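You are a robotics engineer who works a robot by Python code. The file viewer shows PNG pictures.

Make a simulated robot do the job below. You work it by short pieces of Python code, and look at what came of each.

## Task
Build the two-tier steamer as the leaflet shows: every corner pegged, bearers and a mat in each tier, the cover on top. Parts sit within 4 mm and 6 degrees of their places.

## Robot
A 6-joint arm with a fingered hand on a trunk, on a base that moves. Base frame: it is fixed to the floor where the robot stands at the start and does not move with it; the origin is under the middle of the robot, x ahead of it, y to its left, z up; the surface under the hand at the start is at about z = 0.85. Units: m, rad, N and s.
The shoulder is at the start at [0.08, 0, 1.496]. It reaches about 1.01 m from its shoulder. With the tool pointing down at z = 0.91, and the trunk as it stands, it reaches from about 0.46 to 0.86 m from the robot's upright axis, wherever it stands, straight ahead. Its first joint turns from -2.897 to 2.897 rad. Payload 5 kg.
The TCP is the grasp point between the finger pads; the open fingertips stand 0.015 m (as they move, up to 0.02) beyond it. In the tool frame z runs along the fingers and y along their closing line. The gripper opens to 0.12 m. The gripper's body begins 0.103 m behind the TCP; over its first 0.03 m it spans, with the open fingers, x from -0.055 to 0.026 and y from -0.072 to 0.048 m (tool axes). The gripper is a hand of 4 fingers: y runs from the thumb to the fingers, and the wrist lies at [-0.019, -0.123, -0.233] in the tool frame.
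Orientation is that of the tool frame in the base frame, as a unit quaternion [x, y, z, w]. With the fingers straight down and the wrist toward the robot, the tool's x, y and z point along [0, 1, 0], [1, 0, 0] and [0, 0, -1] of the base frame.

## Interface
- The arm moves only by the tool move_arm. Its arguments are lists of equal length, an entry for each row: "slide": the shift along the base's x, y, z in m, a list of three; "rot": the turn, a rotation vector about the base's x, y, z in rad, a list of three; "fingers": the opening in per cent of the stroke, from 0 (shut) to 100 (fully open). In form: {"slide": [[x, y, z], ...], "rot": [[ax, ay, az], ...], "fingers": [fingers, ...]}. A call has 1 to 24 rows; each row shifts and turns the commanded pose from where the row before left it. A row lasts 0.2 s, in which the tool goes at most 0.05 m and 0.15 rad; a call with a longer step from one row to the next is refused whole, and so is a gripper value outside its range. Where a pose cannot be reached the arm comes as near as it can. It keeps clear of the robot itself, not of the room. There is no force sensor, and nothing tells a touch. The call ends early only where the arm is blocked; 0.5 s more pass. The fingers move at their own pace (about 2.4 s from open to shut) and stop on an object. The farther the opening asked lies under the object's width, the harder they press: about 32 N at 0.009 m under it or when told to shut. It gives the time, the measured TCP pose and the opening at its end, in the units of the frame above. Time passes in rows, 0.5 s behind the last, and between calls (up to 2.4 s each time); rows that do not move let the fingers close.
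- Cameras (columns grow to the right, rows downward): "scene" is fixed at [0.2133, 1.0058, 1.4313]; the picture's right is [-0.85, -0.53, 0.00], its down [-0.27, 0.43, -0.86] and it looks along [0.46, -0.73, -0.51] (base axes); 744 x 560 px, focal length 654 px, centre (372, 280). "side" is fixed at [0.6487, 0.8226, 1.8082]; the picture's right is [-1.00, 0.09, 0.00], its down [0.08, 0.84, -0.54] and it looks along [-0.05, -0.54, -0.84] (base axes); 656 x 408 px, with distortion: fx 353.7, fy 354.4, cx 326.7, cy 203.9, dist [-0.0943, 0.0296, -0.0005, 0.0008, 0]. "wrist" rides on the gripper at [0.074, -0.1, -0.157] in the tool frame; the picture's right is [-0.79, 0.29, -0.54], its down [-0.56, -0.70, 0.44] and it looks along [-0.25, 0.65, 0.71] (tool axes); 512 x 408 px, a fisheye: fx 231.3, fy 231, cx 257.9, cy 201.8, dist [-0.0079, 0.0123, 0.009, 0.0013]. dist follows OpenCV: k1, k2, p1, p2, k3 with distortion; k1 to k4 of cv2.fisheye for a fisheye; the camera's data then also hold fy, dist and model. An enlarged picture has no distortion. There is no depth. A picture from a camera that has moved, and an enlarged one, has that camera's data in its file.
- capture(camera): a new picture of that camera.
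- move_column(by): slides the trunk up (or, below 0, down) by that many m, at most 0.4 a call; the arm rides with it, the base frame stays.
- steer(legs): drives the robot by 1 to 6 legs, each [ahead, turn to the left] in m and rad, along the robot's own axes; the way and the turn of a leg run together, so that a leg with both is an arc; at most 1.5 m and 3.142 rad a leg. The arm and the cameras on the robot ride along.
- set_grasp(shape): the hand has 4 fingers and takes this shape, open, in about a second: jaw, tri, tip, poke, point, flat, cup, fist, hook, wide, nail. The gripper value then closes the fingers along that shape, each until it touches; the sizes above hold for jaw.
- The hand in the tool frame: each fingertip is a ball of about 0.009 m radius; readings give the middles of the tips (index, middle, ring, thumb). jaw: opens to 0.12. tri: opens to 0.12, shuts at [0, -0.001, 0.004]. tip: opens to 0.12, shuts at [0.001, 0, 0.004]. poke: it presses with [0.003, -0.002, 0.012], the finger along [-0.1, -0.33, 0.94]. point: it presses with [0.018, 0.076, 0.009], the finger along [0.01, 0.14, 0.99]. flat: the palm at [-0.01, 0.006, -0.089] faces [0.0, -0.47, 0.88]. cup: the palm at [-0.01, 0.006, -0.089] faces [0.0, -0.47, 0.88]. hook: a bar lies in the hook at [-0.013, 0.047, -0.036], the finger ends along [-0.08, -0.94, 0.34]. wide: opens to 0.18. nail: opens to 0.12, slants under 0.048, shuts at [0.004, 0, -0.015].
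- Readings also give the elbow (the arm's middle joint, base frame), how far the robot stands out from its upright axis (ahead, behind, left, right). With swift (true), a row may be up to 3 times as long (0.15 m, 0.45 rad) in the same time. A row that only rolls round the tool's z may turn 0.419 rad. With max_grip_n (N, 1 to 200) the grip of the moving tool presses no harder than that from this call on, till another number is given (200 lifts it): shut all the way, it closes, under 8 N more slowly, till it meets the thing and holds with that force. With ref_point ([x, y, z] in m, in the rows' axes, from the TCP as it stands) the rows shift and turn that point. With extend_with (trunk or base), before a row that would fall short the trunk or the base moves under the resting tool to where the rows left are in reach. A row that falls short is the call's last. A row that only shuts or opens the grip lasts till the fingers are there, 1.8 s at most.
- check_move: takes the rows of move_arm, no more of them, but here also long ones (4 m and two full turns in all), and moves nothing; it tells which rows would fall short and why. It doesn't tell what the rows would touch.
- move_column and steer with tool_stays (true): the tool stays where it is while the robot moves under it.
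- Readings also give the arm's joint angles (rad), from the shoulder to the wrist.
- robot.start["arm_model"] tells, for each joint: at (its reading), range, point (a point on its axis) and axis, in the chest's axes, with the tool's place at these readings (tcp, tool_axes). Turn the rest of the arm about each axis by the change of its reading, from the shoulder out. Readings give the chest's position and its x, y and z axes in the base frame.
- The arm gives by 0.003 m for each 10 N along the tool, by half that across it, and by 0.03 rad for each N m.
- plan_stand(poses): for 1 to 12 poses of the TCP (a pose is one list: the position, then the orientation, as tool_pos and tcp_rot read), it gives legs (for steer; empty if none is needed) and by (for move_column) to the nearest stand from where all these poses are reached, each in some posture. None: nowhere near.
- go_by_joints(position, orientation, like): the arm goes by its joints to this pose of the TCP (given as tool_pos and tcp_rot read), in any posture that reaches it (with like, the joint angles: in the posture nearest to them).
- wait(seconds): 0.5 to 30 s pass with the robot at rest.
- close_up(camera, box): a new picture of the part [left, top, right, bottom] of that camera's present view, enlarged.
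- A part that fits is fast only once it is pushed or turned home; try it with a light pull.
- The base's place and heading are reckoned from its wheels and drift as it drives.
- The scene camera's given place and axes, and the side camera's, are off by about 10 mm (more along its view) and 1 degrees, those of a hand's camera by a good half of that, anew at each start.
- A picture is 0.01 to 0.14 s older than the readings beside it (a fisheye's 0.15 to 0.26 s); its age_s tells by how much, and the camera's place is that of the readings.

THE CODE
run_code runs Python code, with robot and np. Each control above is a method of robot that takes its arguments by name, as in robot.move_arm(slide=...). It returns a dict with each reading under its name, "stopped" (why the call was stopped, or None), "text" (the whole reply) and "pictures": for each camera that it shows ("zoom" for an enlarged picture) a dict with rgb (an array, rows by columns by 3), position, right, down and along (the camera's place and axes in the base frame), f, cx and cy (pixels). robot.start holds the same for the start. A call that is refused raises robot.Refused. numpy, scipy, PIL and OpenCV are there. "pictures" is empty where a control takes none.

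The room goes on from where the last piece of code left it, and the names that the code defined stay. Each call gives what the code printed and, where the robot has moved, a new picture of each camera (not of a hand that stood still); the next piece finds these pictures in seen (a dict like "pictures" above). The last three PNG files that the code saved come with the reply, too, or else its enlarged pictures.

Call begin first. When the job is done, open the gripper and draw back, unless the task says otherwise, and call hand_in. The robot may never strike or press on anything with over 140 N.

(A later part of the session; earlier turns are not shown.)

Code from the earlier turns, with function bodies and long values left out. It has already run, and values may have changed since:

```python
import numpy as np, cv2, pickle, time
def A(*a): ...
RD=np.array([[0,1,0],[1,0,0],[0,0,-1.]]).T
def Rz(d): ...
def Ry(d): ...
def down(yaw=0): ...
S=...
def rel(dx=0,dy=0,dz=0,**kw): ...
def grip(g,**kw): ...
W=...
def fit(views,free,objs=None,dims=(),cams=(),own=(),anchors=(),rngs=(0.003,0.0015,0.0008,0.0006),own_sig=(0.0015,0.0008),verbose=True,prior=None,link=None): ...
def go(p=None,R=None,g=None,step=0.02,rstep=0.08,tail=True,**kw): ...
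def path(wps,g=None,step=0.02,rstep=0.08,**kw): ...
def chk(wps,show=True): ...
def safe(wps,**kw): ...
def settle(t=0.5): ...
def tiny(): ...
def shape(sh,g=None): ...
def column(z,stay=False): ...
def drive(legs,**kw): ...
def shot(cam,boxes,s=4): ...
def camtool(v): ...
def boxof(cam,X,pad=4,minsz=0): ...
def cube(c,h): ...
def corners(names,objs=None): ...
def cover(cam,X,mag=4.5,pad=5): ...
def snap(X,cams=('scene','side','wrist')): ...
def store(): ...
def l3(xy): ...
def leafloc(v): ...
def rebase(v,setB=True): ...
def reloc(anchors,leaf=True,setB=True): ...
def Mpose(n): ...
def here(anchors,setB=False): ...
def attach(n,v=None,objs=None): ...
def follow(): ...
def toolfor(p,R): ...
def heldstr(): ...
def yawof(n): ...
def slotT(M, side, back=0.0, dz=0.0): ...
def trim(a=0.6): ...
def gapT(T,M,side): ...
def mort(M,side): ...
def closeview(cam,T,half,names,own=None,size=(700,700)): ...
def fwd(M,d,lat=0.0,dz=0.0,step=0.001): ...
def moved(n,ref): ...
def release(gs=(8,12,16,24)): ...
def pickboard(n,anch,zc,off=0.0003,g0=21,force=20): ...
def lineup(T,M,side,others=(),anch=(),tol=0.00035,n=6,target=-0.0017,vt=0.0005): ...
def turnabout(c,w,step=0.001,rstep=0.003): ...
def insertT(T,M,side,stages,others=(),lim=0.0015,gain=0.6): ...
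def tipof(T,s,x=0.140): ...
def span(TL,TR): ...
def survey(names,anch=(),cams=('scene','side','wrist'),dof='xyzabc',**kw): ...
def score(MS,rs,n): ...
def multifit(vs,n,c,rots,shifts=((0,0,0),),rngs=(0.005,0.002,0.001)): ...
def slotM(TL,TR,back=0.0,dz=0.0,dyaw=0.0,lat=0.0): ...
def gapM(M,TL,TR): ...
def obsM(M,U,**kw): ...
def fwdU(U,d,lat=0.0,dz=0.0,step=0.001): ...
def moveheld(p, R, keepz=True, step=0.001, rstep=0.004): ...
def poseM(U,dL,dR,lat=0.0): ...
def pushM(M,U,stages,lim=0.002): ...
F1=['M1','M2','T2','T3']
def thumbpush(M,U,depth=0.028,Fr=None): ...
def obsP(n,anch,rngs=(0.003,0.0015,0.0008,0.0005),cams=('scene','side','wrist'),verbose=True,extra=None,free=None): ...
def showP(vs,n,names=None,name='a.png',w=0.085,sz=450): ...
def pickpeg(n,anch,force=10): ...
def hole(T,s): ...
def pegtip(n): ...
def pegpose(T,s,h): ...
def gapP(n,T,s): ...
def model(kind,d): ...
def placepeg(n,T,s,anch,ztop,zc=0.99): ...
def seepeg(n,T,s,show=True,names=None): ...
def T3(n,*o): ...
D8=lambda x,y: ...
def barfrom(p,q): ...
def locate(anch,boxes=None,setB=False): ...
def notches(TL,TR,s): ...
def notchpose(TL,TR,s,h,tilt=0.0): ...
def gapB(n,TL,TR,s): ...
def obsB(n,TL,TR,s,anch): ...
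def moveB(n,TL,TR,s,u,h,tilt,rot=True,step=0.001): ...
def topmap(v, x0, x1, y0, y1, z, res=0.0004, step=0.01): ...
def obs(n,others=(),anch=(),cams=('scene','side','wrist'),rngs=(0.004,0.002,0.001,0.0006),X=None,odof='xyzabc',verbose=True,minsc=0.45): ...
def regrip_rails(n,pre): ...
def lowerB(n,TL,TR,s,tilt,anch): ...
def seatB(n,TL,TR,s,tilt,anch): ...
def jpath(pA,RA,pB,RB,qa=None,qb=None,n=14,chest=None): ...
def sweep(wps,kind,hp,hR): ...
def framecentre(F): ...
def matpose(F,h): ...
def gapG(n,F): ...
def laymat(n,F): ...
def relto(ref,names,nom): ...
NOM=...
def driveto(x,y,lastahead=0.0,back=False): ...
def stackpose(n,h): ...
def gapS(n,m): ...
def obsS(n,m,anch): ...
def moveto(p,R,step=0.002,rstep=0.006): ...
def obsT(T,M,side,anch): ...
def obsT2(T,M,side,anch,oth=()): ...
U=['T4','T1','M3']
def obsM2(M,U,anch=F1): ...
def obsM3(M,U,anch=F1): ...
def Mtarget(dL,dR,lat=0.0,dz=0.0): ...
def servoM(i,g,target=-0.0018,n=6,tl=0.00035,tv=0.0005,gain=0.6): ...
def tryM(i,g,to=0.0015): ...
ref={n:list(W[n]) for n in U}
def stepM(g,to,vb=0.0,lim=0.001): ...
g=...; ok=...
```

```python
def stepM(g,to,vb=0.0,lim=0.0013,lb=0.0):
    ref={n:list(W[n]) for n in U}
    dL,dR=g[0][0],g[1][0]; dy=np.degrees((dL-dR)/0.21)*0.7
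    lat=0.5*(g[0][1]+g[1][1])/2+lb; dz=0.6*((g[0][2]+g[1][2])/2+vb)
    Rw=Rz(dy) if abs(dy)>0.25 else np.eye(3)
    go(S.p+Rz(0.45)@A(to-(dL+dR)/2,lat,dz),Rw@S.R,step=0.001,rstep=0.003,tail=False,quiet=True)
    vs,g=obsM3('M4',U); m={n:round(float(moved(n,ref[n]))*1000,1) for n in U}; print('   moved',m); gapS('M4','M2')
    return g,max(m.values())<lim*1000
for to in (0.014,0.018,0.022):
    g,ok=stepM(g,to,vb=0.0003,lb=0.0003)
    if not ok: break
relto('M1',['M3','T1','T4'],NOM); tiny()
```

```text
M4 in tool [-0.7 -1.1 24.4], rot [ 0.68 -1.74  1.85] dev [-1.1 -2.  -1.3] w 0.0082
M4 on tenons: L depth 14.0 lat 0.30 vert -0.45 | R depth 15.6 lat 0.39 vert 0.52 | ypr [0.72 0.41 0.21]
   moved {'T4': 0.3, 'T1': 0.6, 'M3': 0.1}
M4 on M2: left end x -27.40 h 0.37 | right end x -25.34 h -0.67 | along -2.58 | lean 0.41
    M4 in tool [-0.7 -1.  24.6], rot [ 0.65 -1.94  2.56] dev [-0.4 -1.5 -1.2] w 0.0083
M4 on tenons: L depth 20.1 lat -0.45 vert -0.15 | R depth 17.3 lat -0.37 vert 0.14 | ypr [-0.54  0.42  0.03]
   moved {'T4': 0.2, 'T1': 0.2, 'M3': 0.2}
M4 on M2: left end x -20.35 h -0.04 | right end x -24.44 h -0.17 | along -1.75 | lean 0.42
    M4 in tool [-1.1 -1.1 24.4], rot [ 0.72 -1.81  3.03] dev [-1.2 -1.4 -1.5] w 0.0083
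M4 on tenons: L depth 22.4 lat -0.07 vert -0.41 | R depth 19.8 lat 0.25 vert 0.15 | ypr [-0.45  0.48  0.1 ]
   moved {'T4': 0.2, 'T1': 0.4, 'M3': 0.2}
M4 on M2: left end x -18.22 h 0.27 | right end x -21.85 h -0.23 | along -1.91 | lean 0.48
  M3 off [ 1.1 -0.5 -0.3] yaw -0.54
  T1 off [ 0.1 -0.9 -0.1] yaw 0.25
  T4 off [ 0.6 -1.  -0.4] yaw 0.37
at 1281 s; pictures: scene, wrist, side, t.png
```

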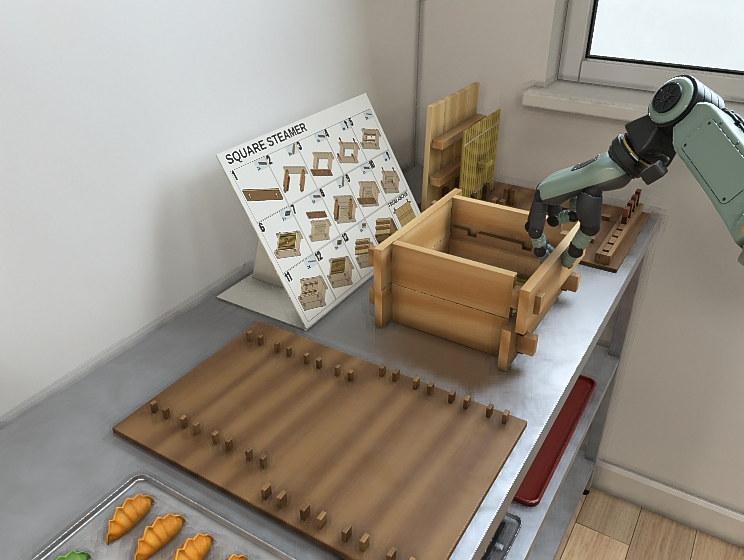

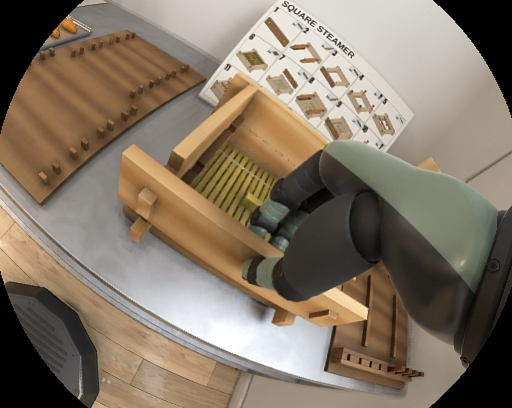

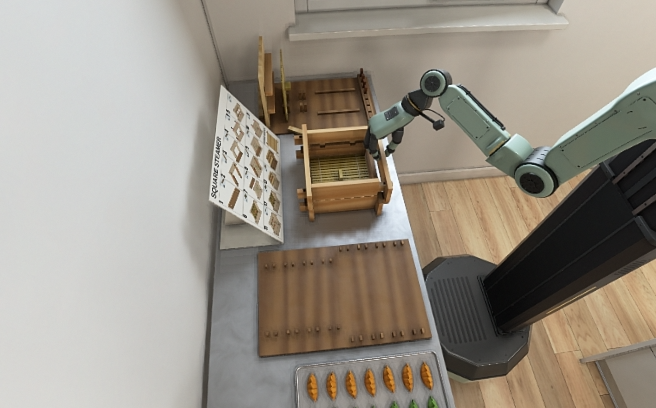

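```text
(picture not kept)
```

```python
for to in (0.025,0.029,0.033):
    g,ok=stepM(g,to,vb=0.0008,lb=0.0003)
    if not ok: break
relto('M1',['M3','T1','T4'],NOM); tiny()
```

```text
M4 in tool [-1.1 -1.1 24.4], rot [ 0.68 -1.95  3.03] dev [-0.7 -2.  -1.6] w 0.0083
M4 on tenons: L depth 25.6 lat 0.28 vert -0.40 | R depth 25.2 lat 0.37 vert -0.21 | ypr [ 0.05  0.48 -0.  ]
   moved {'T4': 0.2, 'T1': 0.3, 'M3': 0.1}
M4 on M2: left end x -15.11 h 0.19 | right end x -16.30 h 0.19 | along -2.26 | lean 0.48
    M4 in tool [-1.1 -1.1 24.4], rot [ 0.67 -1.89  3.01] dev [-0.9 -1.9 -1.9] w 0.0083
M4 on tenons: L depth 29.2 lat -0.14 vert -0.49 | R depth 28.6 lat -0.15 vert -0.17 | ypr [0.06 0.47 0.04]
   moved {'T4': 0.3, 'T1': 0.1, 'M3': 0.1}
M4 on M2: left end x -11.77 h 0.31 | right end x -12.89 h 0.13 | along -1.66 | lean 0.47
    M4 in tool [-1.2 -1.5 24.5], rot [ 0.96 -2.02  2.29] dev [ 0.5 -1.4 -1.8] w 0.0075
M4 on tenons: L depth 32.5 lat -0.45 vert -0.69 | R depth 34.8 lat -0.64 vert -0.50 | ypr [ 0.83  0.77 -0.  ]
   moved {'T4': 0.6, 'T1': 0.4, 'M3': 0.3}
M4 on M2: left end x -8.70 h 0.48 | right end x -6.08 h 0.49 | along -0.96 | lean 0.76
  M3 off [ 1.2 -0.5 -0.3] yaw -0.48
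  T1 off [ 0.3 -0.9 -0.1] yaw 0.24
  T4 off [ 1.1 -0.7 -0.4] yaw 0.23
at 1286 s; pictures: scene, wrist, side, t.png
```

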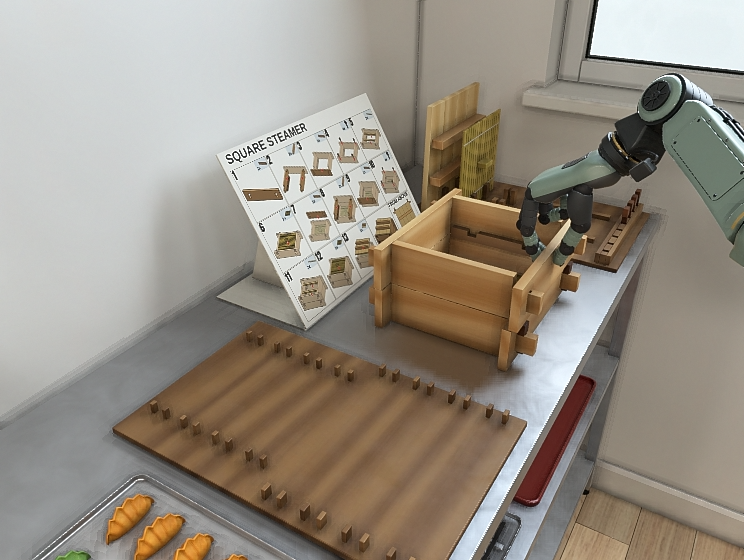

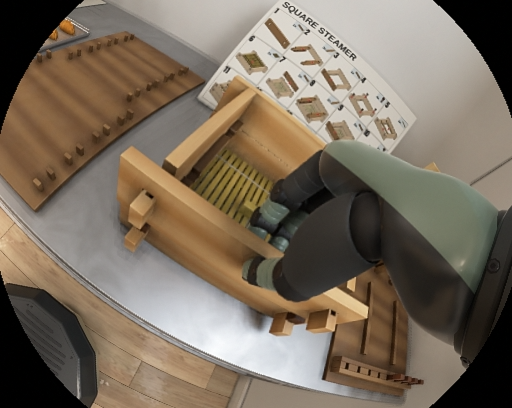

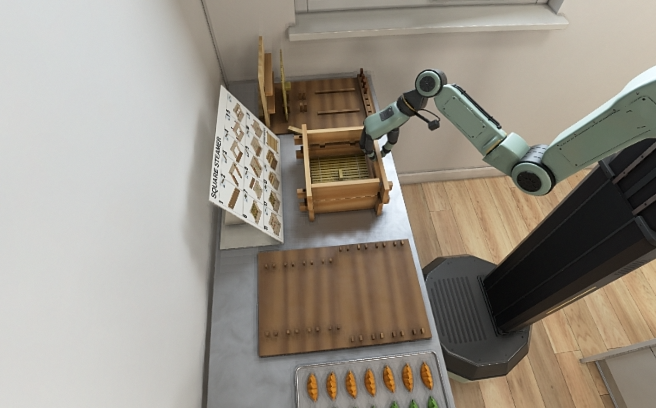

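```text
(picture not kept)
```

```python
for to in (0.0375,0.0408):
    g,ok=stepM(g,to,vb=-0.0001,lb=0.0003)
    if not ok: break
relto('M1',['M3','T1','T4','M4'],NOM); tiny()
```

```text
M4 in tool [-1.1 -1.5 24.5], rot [ 0.98 -2.12  2.32] dev [-0.4 -2.9 -1.1] w 0.0075
M4 on tenons: L depth 34.9 lat -0.56 vert -0.88 | R depth 37.2 lat -0.64 vert -0.80 | ypr [ 0.82  0.81 -0.03]
   moved {'T4': 1.8, 'T1': 1.7, 'M3': 0.5}
M4 on M2: left end x -5.73 h 0.65 | right end x -3.17 h 0.81 | along -2.39 | lean 0.80
  M3 off [ 1.6 -0.6 -0.3] yaw -0.43
  T1 off [ 0.8 -1.6 -0.1] yaw 0.62
  T4 off [ 1.6 -1.5 -0.4] yaw 0.62
  M4 off [-4.7 -2.2  0.6] yaw 0.40
at 1288 s; pictures: scene, wrist, side, t.png
```

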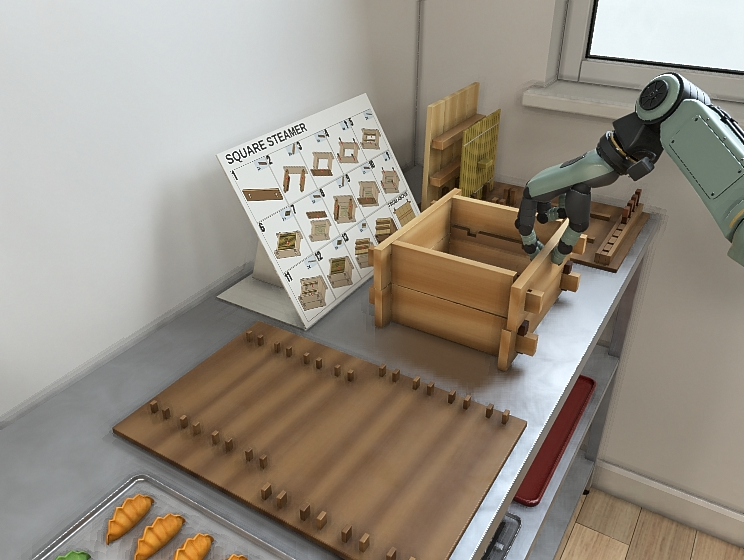

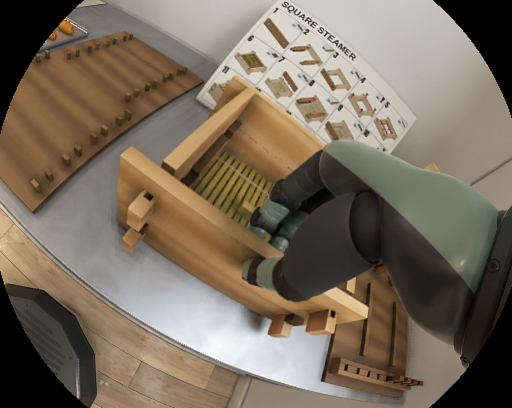

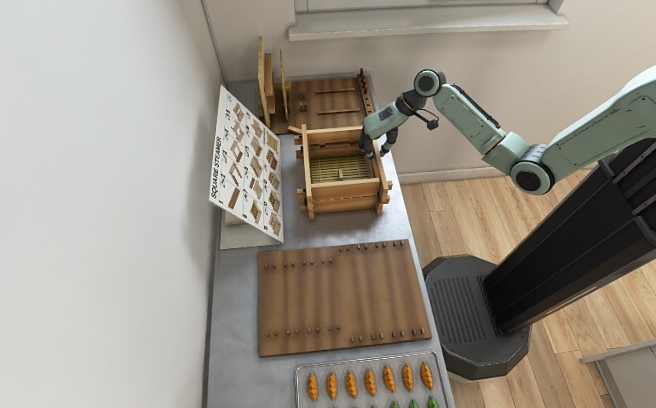

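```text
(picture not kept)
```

```python
go(S.p+A(0,0.0018,-0.0010),Rz(-0.5)@S.R,step=0.001,rstep=0.003,tail=False,quiet=True)
vs,g=obsM3('M4',U); gapS('M4','M2'); relto('M1',['M3','T1','T4','M4'],NOM); tiny()
```

```text
M4 in tool [-1.3 -1.5 24.5], rot [ 0.87 -1.98  1.96] dev [ 0.3 -2.5 -0.8] w 0.0075
M4 on tenons: L depth 36.2 lat -0.44 vert -0.36 | R depth 38.1 lat -0.10 vert -0.03 | ypr [0.63 0.66 0.04]
M4 on M2: left end x -4.54 h 0.18 | right end x -2.88 h -0.00 | along -0.31 | lean 0.66
  M3 off [ 1.3 -0.5 -0.3] yaw -0.41
  T1 off [ 0.3 -0.4 -0.1] yaw -0.07
  T4 off [ 1.4 -0.5 -0.4] yaw 0.04
  M4 off [-4.  -0.1 -0.1] yaw 0.21
at 1289 s; pictures: scene, wrist, side, t.png
```

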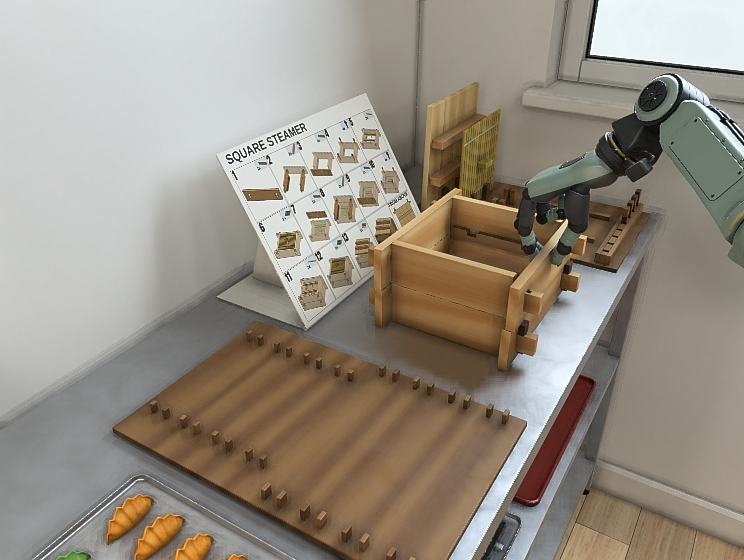

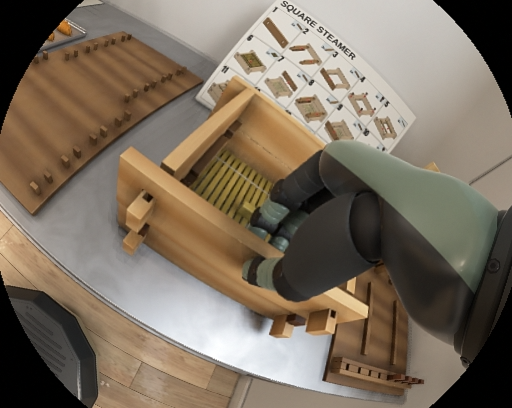

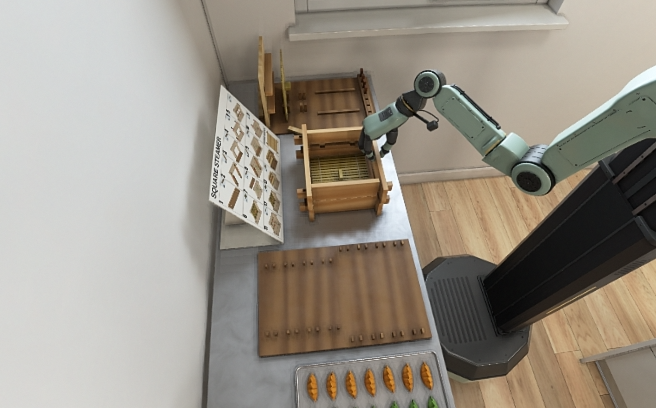

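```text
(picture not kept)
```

```python
go(S.p+A(0.0028,0.0,-0.0002),Rz(-0.4)@S.R,step=0.001,rstep=0.003,tail=False,quiet=True)
vs,g=obsM3('M4',U); gapS('M4','M2'); relto('M1',['M3','T1','T4','M4'],NOM)
d=0.042-(g[0][0]+g[1][0])/2
if d>0.0005:
    go(S.p+A(float(d),0.0,0),S.R,step=0.001,rstep=0.003,tail=False,quiet=True)
    vs,g=obsM3('M4',U); gapS('M4','M2'); relto('M1',['M3','T1','T4','M4'],NOM)
tiny()
```

```text
M4 in tool [-0.8 -1.6 24.5], rot [ 0.25 -1.93  0.38] dev [-0.2 -1.6 -1. ] w 0.007
M4 on tenons: L depth 36.5 lat 0.07 vert -0.04 | R depth 42.2 lat 0.17 vert 0.38 | ypr [1.68 0.04 0.06]
M4 on M2: left end x -4.53 h -0.14 | right end x 2.25 h -0.43 | along 1.09 | lean 0.04
  M3 off [ 1.3 -0.6 -0.3] yaw -0.41
  T1 off [ 0.3  0.4 -0.1] yaw -0.57
  T4 off [ 1.3  0.3 -0.4] yaw -0.48
  M4 off [-1.9  1.2 -0.5] yaw 1.26
    M4 in tool [-0.6 -1.9 24.3], rot [ 0.3  -1.98  1.37] dev [-0.6 -2.2 -1. ] w 0.0074
M4 on tenons: L depth 40.4 lat 0.31 vert -0.08 | R depth 42.2 lat 0.37 vert 0.17 | ypr [0.65 0.11 0.01]
M4 on M2: left end x 0.01 h -0.13 | right end x 1.77 h -0.19 | along 0.64 | lean 0.11
  M3 off [ 1.3 -0.5 -0.3] yaw -0.40
  T1 off [ 0.5  0.3 -0.1] yaw -0.50
  T4 off [ 1.4  0.3 -0.4] yaw -0.44
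  M4 off [ 0.2  0.8 -0.3] yaw 0.23
at 1291 s; pictures: scene, wrist, side, t.png
```

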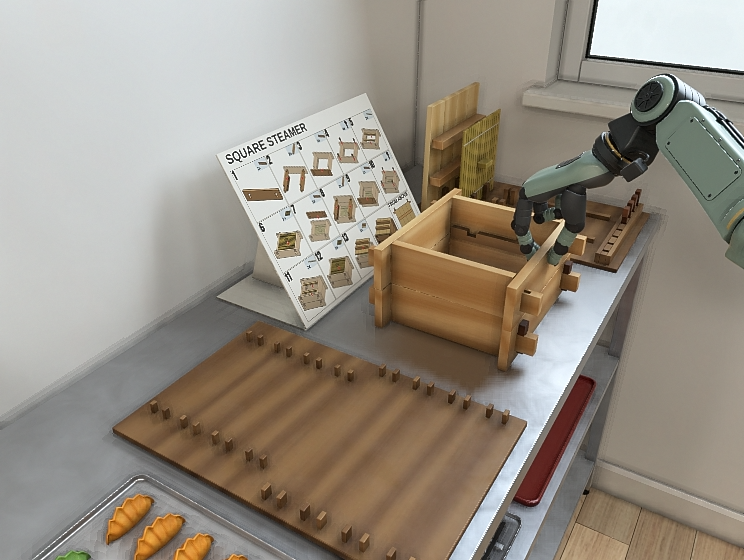

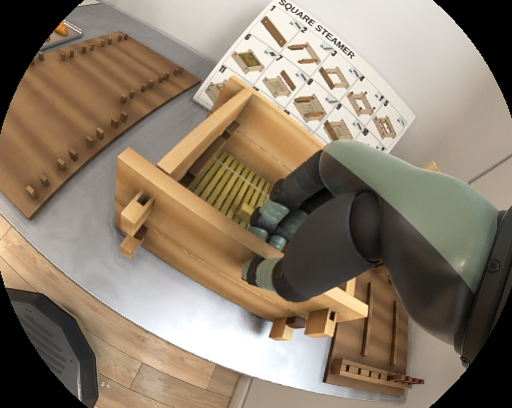

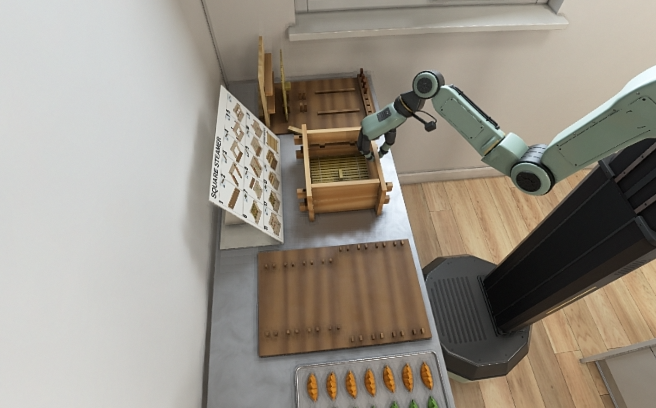

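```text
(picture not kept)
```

```python
release()
rel(dz=0.03,step=0.003); rel(dz=0.04,step=0.01)
F2=['M3','M4','T4','T1']
def rep2():
    gapS('M3','M1'); gapS('M4','M2'); gapT('T1','M3',-1); gapT('T4','M3',1); gapM('M4','T4','T1'); relto('M1',F2,NOM)
vs=survey(F2,anch=F1); rep2(); store(); tiny()
```

```text
open 0.0249 [[0.011, 0.0233, 0.0046], [-0.0103, 0.024, 0.0045], [-0.0318, -0.0089, -0.0659], [-0.0007, -0.0244, 0.0044]]
 t=1298.0 p [0.4382 0.1335 1.0073] err mm [-1.8 -1.9 -2.3] rot err deg [-0.1  -0.31  0.27] w 0.0249 
 t=1300.3 p [0.4407 0.1347 1.0485] err mm [ 0.6 -0.7 -1.1] rot err deg [-0.1  -0.31  0.27] w 0.0249 
M3 p(mm) [648.9 133.6 954.3] ypr [90.05  0.04 -0.11] | sc:135/146 si:134/161 wr:75/124 | sd [0.1 0.1 0.1 0.8 1.7 0.4]
M4 p(mm) [437.7 133.4 954.3] ypr [90.69 -0.01  0.01] | sc:148/158 si:95/138 wr:132/153 | sd [0.1 0.1 0.1 1.1 1.3 0.4]
T4 p(mm) [543.  238.8 954.3] ypr [-179.98    0.     -0.18] | sc:132/147 si:124/167 wr:103/111 | sd [0.1 0.1 0.1 2.4 0.8 0.7]
T1 p(mm) [543.8  28.6 954.4] ypr [-0.01 -0.06  0.29] | sc:105/108 si:104/145 wr:44/108 | sd [0.1 0.2 0.1 4.  1.1 1.3]
own 2 [ 0.02 -0.04 -0.04] [ 0.23 -1.33  0.18]
true-cmd [ 0.49 -1.98 -0.16] [-0.02 -0.16  0.19]
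M3 on M1: left end x 2.35 h -0.36 | right end x 0.53 h -0.18 | along -0.56 | lean -0.11
M4 on M2: left end x -0.03 h -0.07 | right end x 1.90 h -0.12 | along 0.64 | lean 0.01
T1 in M3: tip depth 41.9 (home 42)  lat -0.08 vert 0.14 | shoulder lat -0.04 vert 0.18 | yaw,pitch,roll [-0.06  0.05  0.33]
T4 in M3: tip depth 41.3 (home 42)  lat 0.22 vert 0.00 | shoulder lat 0.24 vert 0.08 | yaw,pitch,roll [-0.03  0.11  0.21]
M4 on tenons: L depth 40.4 lat 0.35 vert -0.03 | R depth 42.1 lat 0.20 vert 0.01 | ypr [0.69 0.01 0.01]
  M3 off [ 1.4 -0.5 -0.3] yaw -0.37
  M4 off [ 0.2  0.8 -0.3] yaw 0.27
  T4 off [ 1.3  0.4 -0.3] yaw -0.40
  T1 off [ 0.6  0.2 -0.2] yaw -0.44
at 1301 s; pictures: scene, wrist, side, t.png
```

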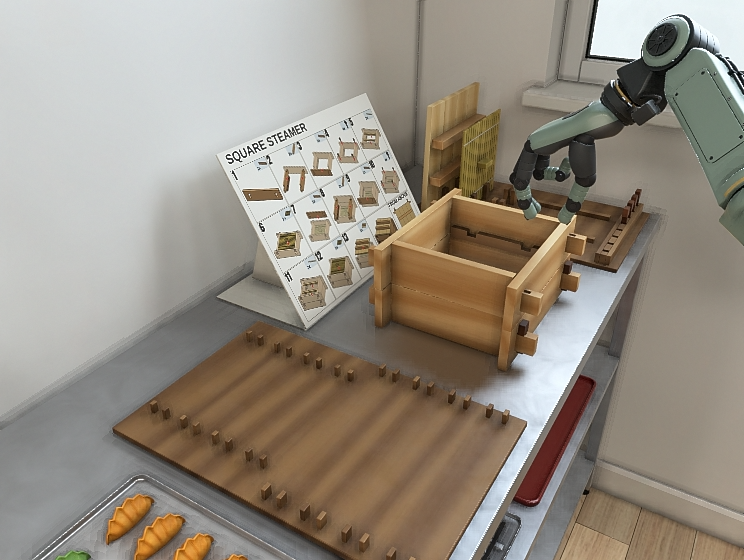

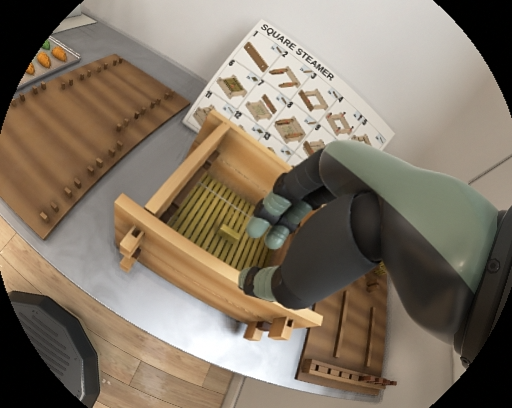

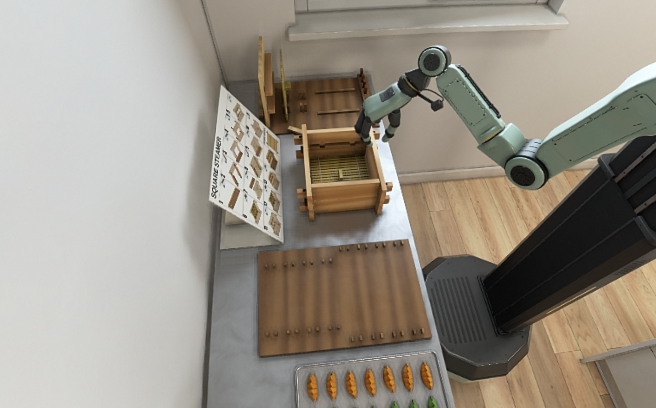

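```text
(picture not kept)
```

```python
def look2(names=None,anch=()):
    names=names or F2
    settle(); vs=snap(corners(names),('scene','side')); fit(vs,{n:'xyzabc' for n in names},verbose=False,rngs=(0.002,0.001,0.0006)); return vs
grip(42,quiet=True); r=settle(); ft=A(*[A(*f) for f in r['fingertips']]) if False else np.array(r['fingertips']); print(ft)
fm=(ft[0]+ft[1])/2; k,p,R=W['M3']; Rb=Rz(yawof('M3')%180-90); Rt=Rb@RD
tgt=p+Rb@A(0.007+0.009+0.006,0.062,0.035-0.038); tp=tgt-Rt@fm; print(tp)
column(1.47,stay=True)
safe([(A(0.55,0.17,1.05),Rt),(A(tp[0],tp[1],1.03),Rt)]); here(['M3','T4','T1'])
go(tp,step=0.005)
go(S.p+Rb@A(-0.004,0,0),step=0.001,tail=False)
look2(); rep2(); tiny()
```

```text
[[ 0.0111  0.0342  0.0043]
 [-0.0101  0.0338  0.005 ]
 [-0.0318 -0.0089 -0.0659]
 [ 0.0002 -0.0347  0.0036]]
[0.6368 0.1951 0.956 ]
column 1.475 t=1308.3 p [0.4403 0.1346 1.0486] err mm [-0.3  1.2 -0.9] rot err deg [-0.08 -0.15  0.07] w 0.046 
 t=1312.1 p [0.6358 0.1961 1.0299] err mm [-1.   1.  -0.1] rot err deg [-0.16  0.16  0.06] w 0.046 
true-cmd [ 0.32  0.15 -0.6 ] [-0.29  0.18  0.06]
 t=1316.8 p [0.6356 0.1946 0.9571] err mm [-1.2 -0.5  1.1] rot err deg [ 0.05 -0.1   0.01] w 0.046 
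 t=1317.9 p [0.6316 0.1956 0.9573] err mm [-1.2  0.6  1.3] rot err deg [-0.28 -0.1   0.17] w 0.046 
M3 on M1: left end x 1.73 h -0.38 | right end x -0.07 h -0.08 | along -0.49 | lean -0.56
M4 on M2: left end x -0.03 h -0.03 | right end x 0.65 h -0.24 | along 0.66 | lean 0.12
T1 in M3: tip depth 41.9 (home 42)  lat 0.14 vert -0.23 | shoulder lat -0.08 vert 0.04 | yaw,pitch,roll [0.31 0.37 0.51]
T4 in M3: tip depth 41.7 (home 42)  lat 0.76 vert 0.09 | shoulder lat 0.64 vert 0.42 | yaw,pitch,roll [0.16 0.46 0.19]
M4 on tenons: L depth 40.8 lat 0.17 vert -0.15 | R depth 41.9 lat -1.09 vert -0.42 | ypr [0.43 0.12 0.04]
  M3 off [ 0.5 -0.5 -0.2] yaw -0.37
  M4 off [-0.4  0.8 -0.3] yaw 0.01
  T4 off [ 0.8  0.6 -0.2] yaw -0.21
  T1 off [-0.3 -0.4 -0.5] yaw -0.06
at 1319 s; pictures: scene, wrist, side, t.png
```

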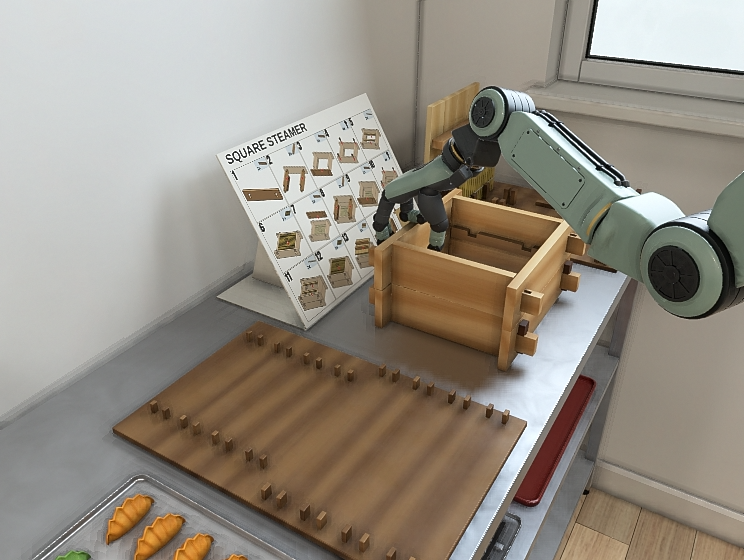

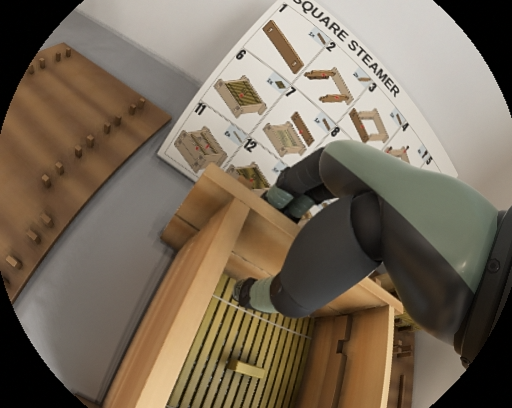

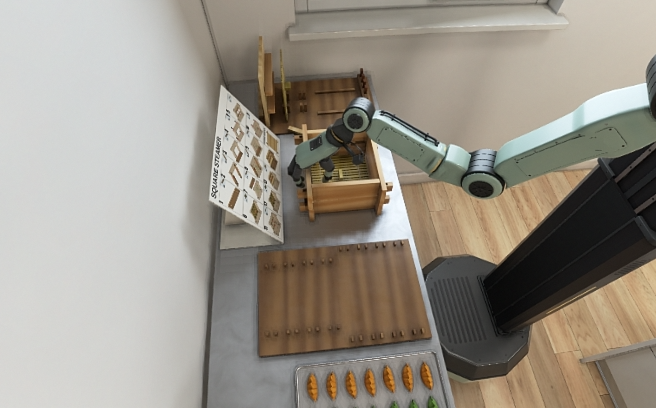

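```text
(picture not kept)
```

```python
def look3(names=None,anch=F1,dof='xyzabc'):
    names=names or F2
    settle(); vs=snap(corners(list(names)+list(anch)),('scene','side','wrist')); fit(vs,{n:dof for n in names},anchors=anch,own=[2],own_sig=(0.004,0.003),verbose=False,rngs=(0.003,0.0015,0.0008,0.0006)); return vs
go(S.p+Rb@A(-0.0013,0,0),step=0.001,tail=False)
look3(); rep2(); tiny()
```

```text
t=1319.6 p [0.6324 0.1964 0.9573] err mm [0.9 1.4 1.3] rot err deg [-0.2  -0.18  0.17] w 0.0486 
M3 on M1: left end x 1.67 h -0.32 | right end x 0.04 h -0.11 | along -0.25 | lean -0.68
M4 on M2: left end x -0.34 h 0.16 | right end x 0.56 h -0.59 | along 1.09 | lean 0.15
T1 in M3: tip depth 41.6 (home 42)  lat -0.38 vert -0.37 | shoulder lat -0.45 vert 0.06 | yaw,pitch,roll [0.09 0.57 0.31]
T4 in M3: tip depth 41.5 (home 42)  lat 0.16 vert -0.28 | shoulder lat 0.15 vert 0.20 | yaw,pitch,roll [0.01 0.65 0.16]
M4 on tenons: L depth 40.8 lat -0.07 vert -0.17 | R depth 42.2 lat -0.97 vert 0.13 | ypr [0.48 0.15 0.15]
  M3 off [ 0.4 -0.2 -0.2] yaw -0.33
  M4 off [-0.5  1.2 -0.4] yaw 0.06
  T4 off [ 0.6  0.5 -0.2] yaw -0.32
  T1 off [-0.6 -0.2 -0.3] yaw -0.24
at 1321 s; pictures: scene, wrist, side, t.png
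```

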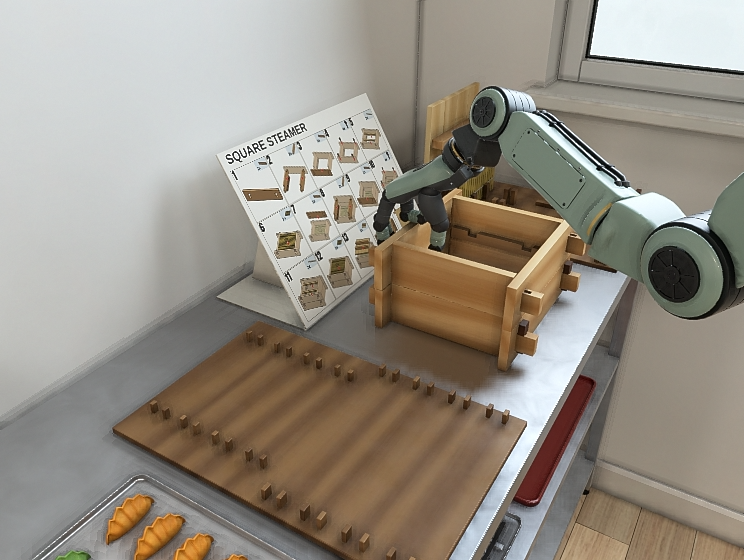

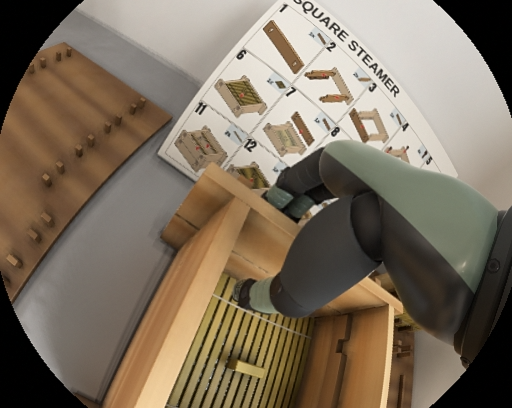

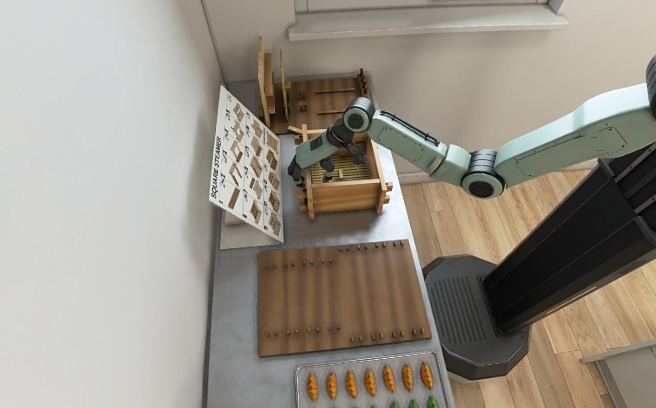

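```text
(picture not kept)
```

```python
print(S.last['fingertips'])
go(S.p+Rb@A(0.008,0,0),step=0.002,tail=False); rel(dz=0.085,step=0.008)
vs=survey(F2+F1); rep2(); relto('M1',['M2','T2','T3'],NOM); tiny()
```

```text
[[0.0111, 0.0342, 0.0043], [-0.0101, 0.0338, 0.005], [-0.0332, -0.0094, -0.0651], [-0.0003, -0.0357, 0.004]]
 t=1321.9 p [0.6378 0.1964 0.957 ] err mm [-1.7  1.3  1. ] rot err deg [-0.11 -0.1   0.01] w 0.0484 
 t=1325.4 p [0.6398 0.1949 1.0409] err mm [ 0.3 -0.2 -0.1] rot err deg [-0.03 -0.02  0.17] w 0.0484 
M3 p(mm) [648.8 133.9 954.3] ypr [90.16 -0.   -0.27] | sc:112/125 si:100/123 wr:90/133 | sd [0.1 0.1 0.1 1.  1.8 0.6]
M4 p(mm) [437.1 133.7 954.3] ypr [90.46 -0.09  0.17] | sc:147/166 si:127/155 wr:16/16 | sd [0.1 0.1 0.1 1.2 1.8 0.4]
T4 p(mm) [542.4 238.9 954.4] ypr [-179.88    0.04   -0.35] | sc:130/152 si:143/168 wr:81/100 | sd [0.1 0.1 0.1 2.2 0.9 0.9]
T1 p(mm) [542.9  28.6 954.4] ypr [ 0.18 -0.11  0.54] | sc:110/118 si:42/72 wr:44/63 | sd [0.1 0.3 0.2 4.8 1.4 2.4]
M1 p(mm) [647.6 134.4 885.2] ypr [90.53  0.24  0.12] | sc:65/73 si:64/78 wr:40/67 | sd [0.1 0.2 0.3 2.  2.7 0.8]
M2 p(mm) [437.1 133.  884.3] ypr [90.45 -0.04 -0.17] | sc:98/114 si:49/84 wr:22/34 | sd [0.1 0.1 0.3 2.1 2.  0.7]
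T2 p(mm) [541.1 238.6 884.3] ypr [-179.43    0.07   -0.12] | sc:97/110 si:82/110 wr:32/47 | sd [0.1 0.1 0.1 2.7 1.2 1.1]
T3 p(mm) [542.9  27.2 883.7] ypr [ 0.63 -0.08  0.32] | sc:42/47 si:28/57 wr:3/7 | sd [0.1 0.5 0.5 7.6 3.3 3.3]
own 2 [0.07 0.05 0.15] [ 0.98 -0.83  0.68]
true-cmd [-0.28  0.23  0.43] [0.13 0.   0.1 ]
M3 on M1: left end x 2.30 h -0.85 | right end x 0.50 h -0.87 | along -0.50 | lean -0.27
M4 on M2: left end x -0.17 h 0.21 | right end x -0.08 h -0.25 | along 0.76 | lean 0.17
T1 in M3: tip depth 40.8 (home 42)  lat 0.04 vert 0.20 | shoulder lat 0.03 vert 0.32 | yaw,pitch,roll [0.02 0.17 0.53]
T4 in M3: tip depth 40.9 (home 42)  lat 0.23 vert -0.01 | shoulder lat 0.25 vert 0.16 | yaw,pitch,roll [-0.04  0.23  0.35]
M4 on tenons: L depth 40.8 lat -0.04 vert -0.18 | R depth 42.0 lat -0.46 vert 0.09 | ypr [0.46 0.17 0.09]
  M3 off [ 1.2 -0.5 -0.9] yaw -0.37
  M4 off [-0.5  1.3 -0.9] yaw -0.06
  T4 off [ 0.8  0.5 -0.8] yaw -0.41
  T1 off [-0.6  0.2 -0.8] yaw -0.35
  M2 off [-0.4  0.6 -0.9] yaw -0.08
  T2 off [-0.5  0.2 -0.9] yaw 0.04
  T3 off [-0.6 -1.2 -1.5] yaw 0.10
at 1326 s; pictures: scene, wrist, side, t.png
```

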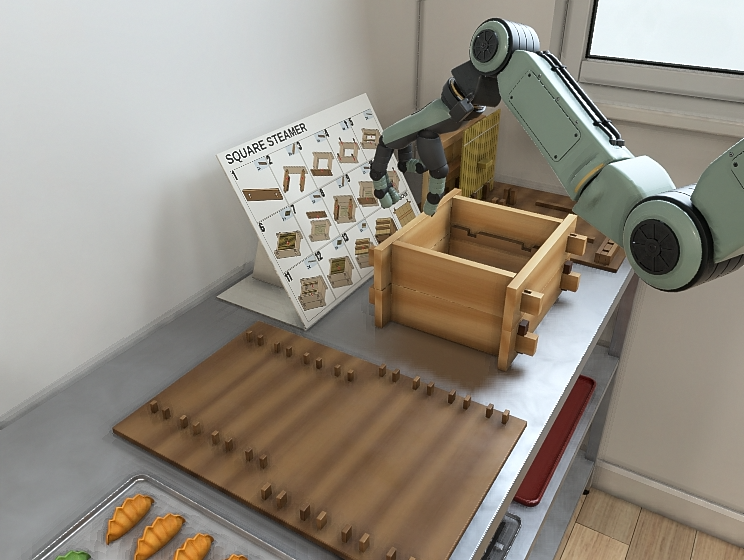

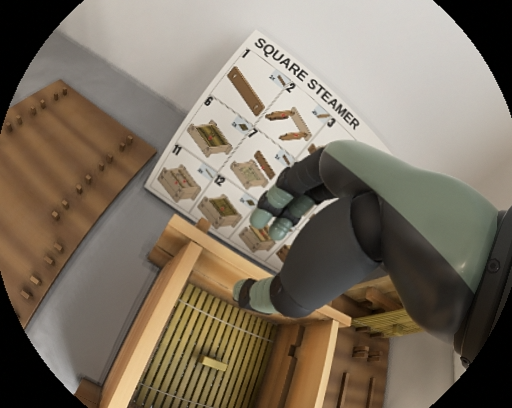

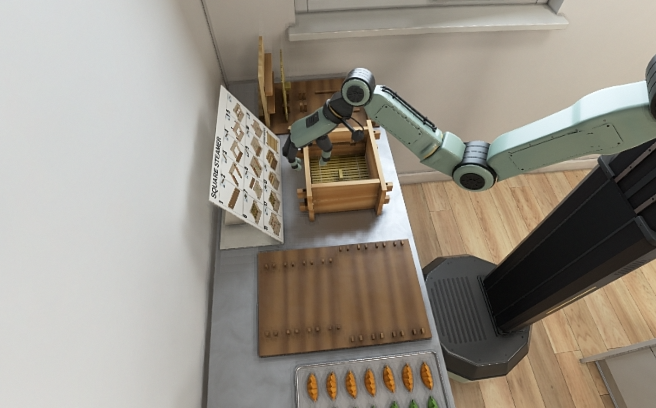

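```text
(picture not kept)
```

```python
def fixF1():
    for n,(x,y,yw) in {'M1':(647.5,134.1,90.42),'M2':(436.8,132.7,90.32),'T2':(541.3,238.4,-179.43),'T3':(542.6,28.1,0.45)}.items():
        W[n]=[W[n][0],A(x,y,884.3)/1000,Rz(yw)]
fixF1()
r=settle(); ft=np.array(r['fingertips']); fm=(ft[0]+ft[1])/2
k,p,R=W['M3']; Rb=Rz(yawof('M3')%180-90); Rt=Rb@Ry(15)@RD; print(Rt[:,2],Rt[:,1])
tgt=p+Rb@A(0.007+0.009+0.008,0.045,0.035-0.045); tp=tgt-Rt@fm; print(tp, 'thumb',tp+Rt@ft[3],'ring',tp+Rt@ft[2])
print(chk([(A(tp[0]+0.005,tp[1],1.045),Rt),(tp,Rt)]))
```

```text
[-0.2588 -0.0007 -0.9659] [ 0.9659  0.0027 -0.2588]
[0.641  0.1784 0.9576] thumb [0.6055 0.178  0.963 ] ring [0.6486 0.1443 1.0228]
every row is in reach
True
at 1326 s; pictures: scene, wrist, side
```

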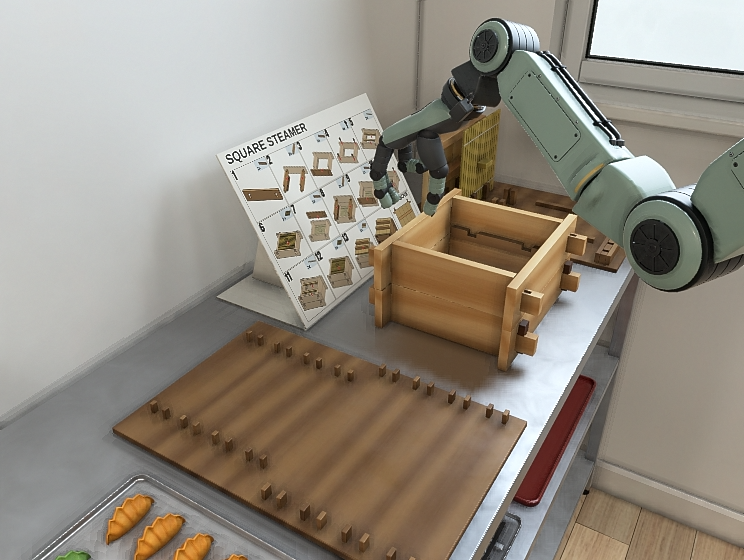

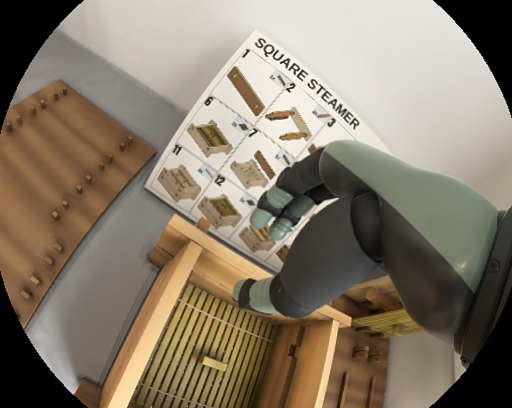

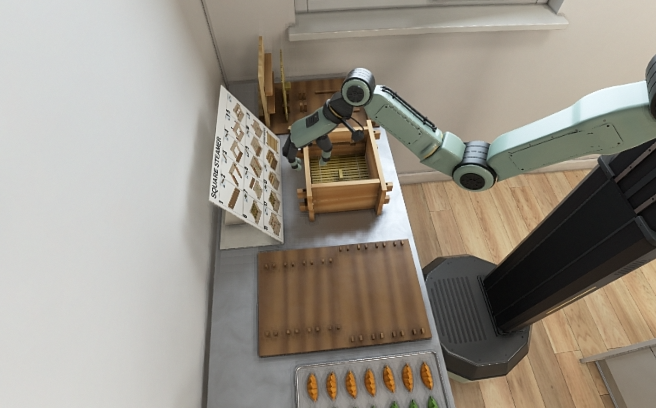

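```python
def gaps():
    import io,contextlib
    with contextlib.redirect_stdout(io.StringIO()):
        a=gapT('T4','M3',1)[0][0]+0.007; b=gapT('T1','M3',-1)[0][0]+0.007; g=gapM('M4','T4','T1'); eL,eR=gapS('M3','M1'); fL,fR=gapS('M4','M2')
    G=A(0.042-a,0.042-b,0.042-g[0][0],0.042-g[1][0])*1000
    print('gaps farL %.1f farR %.1f nearL %.1f nearR %.1f | M3 ends %.1f %.1f lean %.2f | M4 ends %.1f %.1f'%(*G,eL[0]*1000,eR[0]*1000,np.degrees(W['M3'][2][0,2]),fL[0]*1000,fR[0]*1000)); return G
safe([(A(tp[0]+0.003,tp[1],1.045),Rt)]); here(['M3','T4','T1'])
go(tp,step=0.005); look3(); gaps()
go(S.p+Rb@A(-0.005,0,0),step=0.001,tail=False,quiet=True); look3(); G=gaps()
for i in range(3):
    if G[0]+G[2]<0.7: break
    go(S.p+Rb@A(-0.0012,0,0),step=0.001,tail=False,quiet=True); look3(); G=gaps()
tiny()
```

```text
t=1328.6 p [0.643  0.1787 1.044 ] err mm [-1.1  0.3 -1. ] rot err deg [-0.21 -0.14 -0.43] w 0.0484 
true-cmd [0.22 0.31 0.02] [-0.18 -0.25 -0.34]
 t=1333.9 p [0.6398 0.1784 0.9569] err mm [-1.3 -0.  -0.7] rot err deg [-0.12  0.05 -0.15] w 0.0484 
gaps farL 1.0 farR 0.9 nearL 1.2 nearR 0.1 | M3 ends 1.9 0.5 lean -0.06 | M4 ends -0.2 0.5
gaps farL 1.3 farR 1.5 nearL 1.9 nearR 0.7 | M3 ends 1.4 0.0 lean -2.28 | M4 ends -2.1 -1.5
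gaps farL 1.2 farR 1.5 nearL 1.2 nearR 0.9 | M3 ends -0.6 -0.7 lean -2.31 | M4 ends -3.0 -2.6
gaps farL 1.3 farR 1.4 nearL 1.2 nearR 1.0 | M3 ends -1.1 -1.1 lean -2.28 | M4 ends -3.6 -2.9
gaps farL 1.3 farR 1.4 nearL 1.4 nearR 1.2 | M3 ends -1.3 -1.1 lean -2.22 | M4 ends -3.8 -3.0
at 1342 s; pictures: scene, wrist, side, t.png
```

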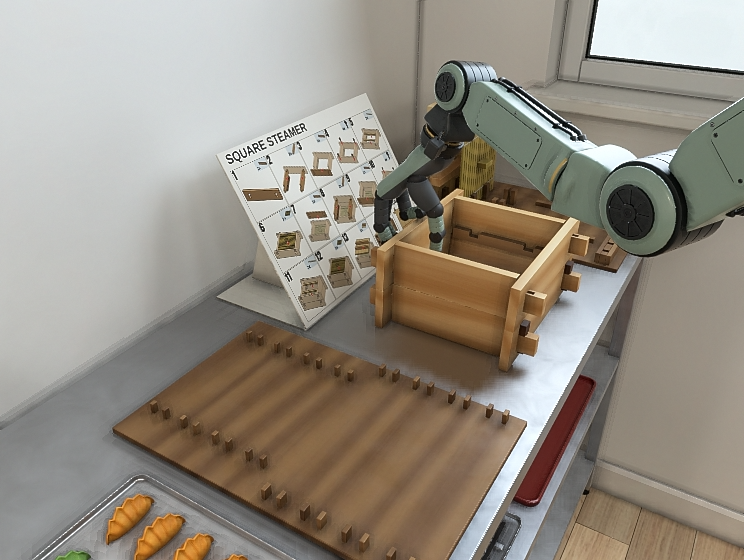

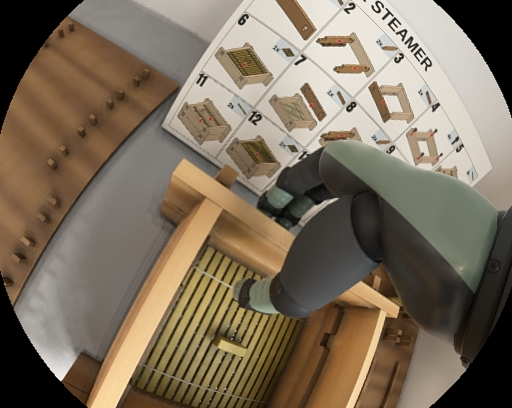

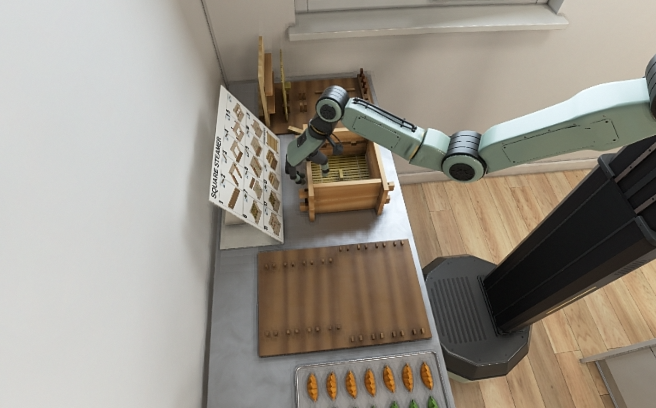

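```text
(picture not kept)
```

```python
go(S.p+Rb@A(0.006,0,0),step=0.001,tail=False,quiet=True); go(S.p+Rb@A(0.006,0,0),step=0.002,tail=False,quiet=True); rel(dz=0.09,step=0.008)
safe([((0.50,0.15,1.07),down(0))])
vs=survey(F2,anch=F1); rep2(); gaps(); tiny()
```

```text
t=1348.3 p [0.6429 0.1784 1.0467] err mm [-1.6  0.  -0.9] rot err deg [-0.01  0.12  0.08] w 0.0484 
 t=1351.5 p [0.4983 0.1495 1.0686] err mm [-1.7 -0.5 -1.4] rot err deg [ 0.25  0.57 -0.05] w 0.0484 
M3 p(mm) [647.7 133.6 954.3] ypr [90.32  0.04 -0.17] | sc:142/150 si:158/179 wr:74/113 | sd [0.  0.1 0.1 0.8 1.4 0.4]
M4 p(mm) [432.4 133.2 954.4] ypr [90.47 -0.04 -1.61] | sc:153/167 si:126/138 wr:105/130 | sd [0.  0.1 0.1 1.1 1.4 0.4]
T4 p(mm) [538.  238.6 954.3] ypr [-179.75    0.01   -0.05] | sc:127/148 si:132/168 wr:99/111 | sd [0.1 0.1 0.1 2.  0.8 0.7]
T1 p(mm) [539.7  28.5 954.4] ypr [0.04 0.03 0.37] | sc:102/115 si:92/126 wr:67/120 | sd [0.1 0.2 0.1 3.6 1.1 1.4]
own 2 [-0.09 -0.23  0.02] [ 1.01 -0.41 -1.38]
true-cmd [-0.24 -0.39 -1.51] [ 0.06  0.27 -0.1 ]
M3 on M1: left end x 0.54 h -0.09 | right end x 0.04 h 0.10 | along -0.53 | lean -0.17
M4 on M2: left end x -3.74 h 0.23 | right end x -3.01 h 0.02 | along 0.59 | lean -1.61
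T1 in M3: tip depth 38.4 (home 42)  lat -0.15 vert -0.11 | shoulder lat 0.05 vert 0.03 | yaw,pitch,roll [-0.28  0.2   0.41]
T4 in M3: tip depth 37.9 (home 42)  lat 0.44 vert -0.04 | shoulder lat 0.49 vert 0.07 | yaw,pitch,roll [-0.07  0.16  0.09]
M4 on tenons: L depth 40.5 lat -0.11 vert -0.26 | R depth 40.6 lat 0.21 vert 0.15 | ypr [ 0.47 -1.61  0.04]
  M3 off [ 0.2 -0.5  0. ] yaw -0.10
  M4 off [-5.1  0.7  0.1] yaw 0.05
  T4 off [-3.7  0.3 -0. ] yaw -0.17
  T1 off [-3.6  0.2  0.1] yaw -0.38
gaps farL 4.1 farR 3.6 nearL 1.5 nearR 1.4 | M3 ends 0.5 0.0 lean -0.17 | M4 ends -3.7 -3.0
at 1352 s; pictures: scene, wrist, side, t.png
```

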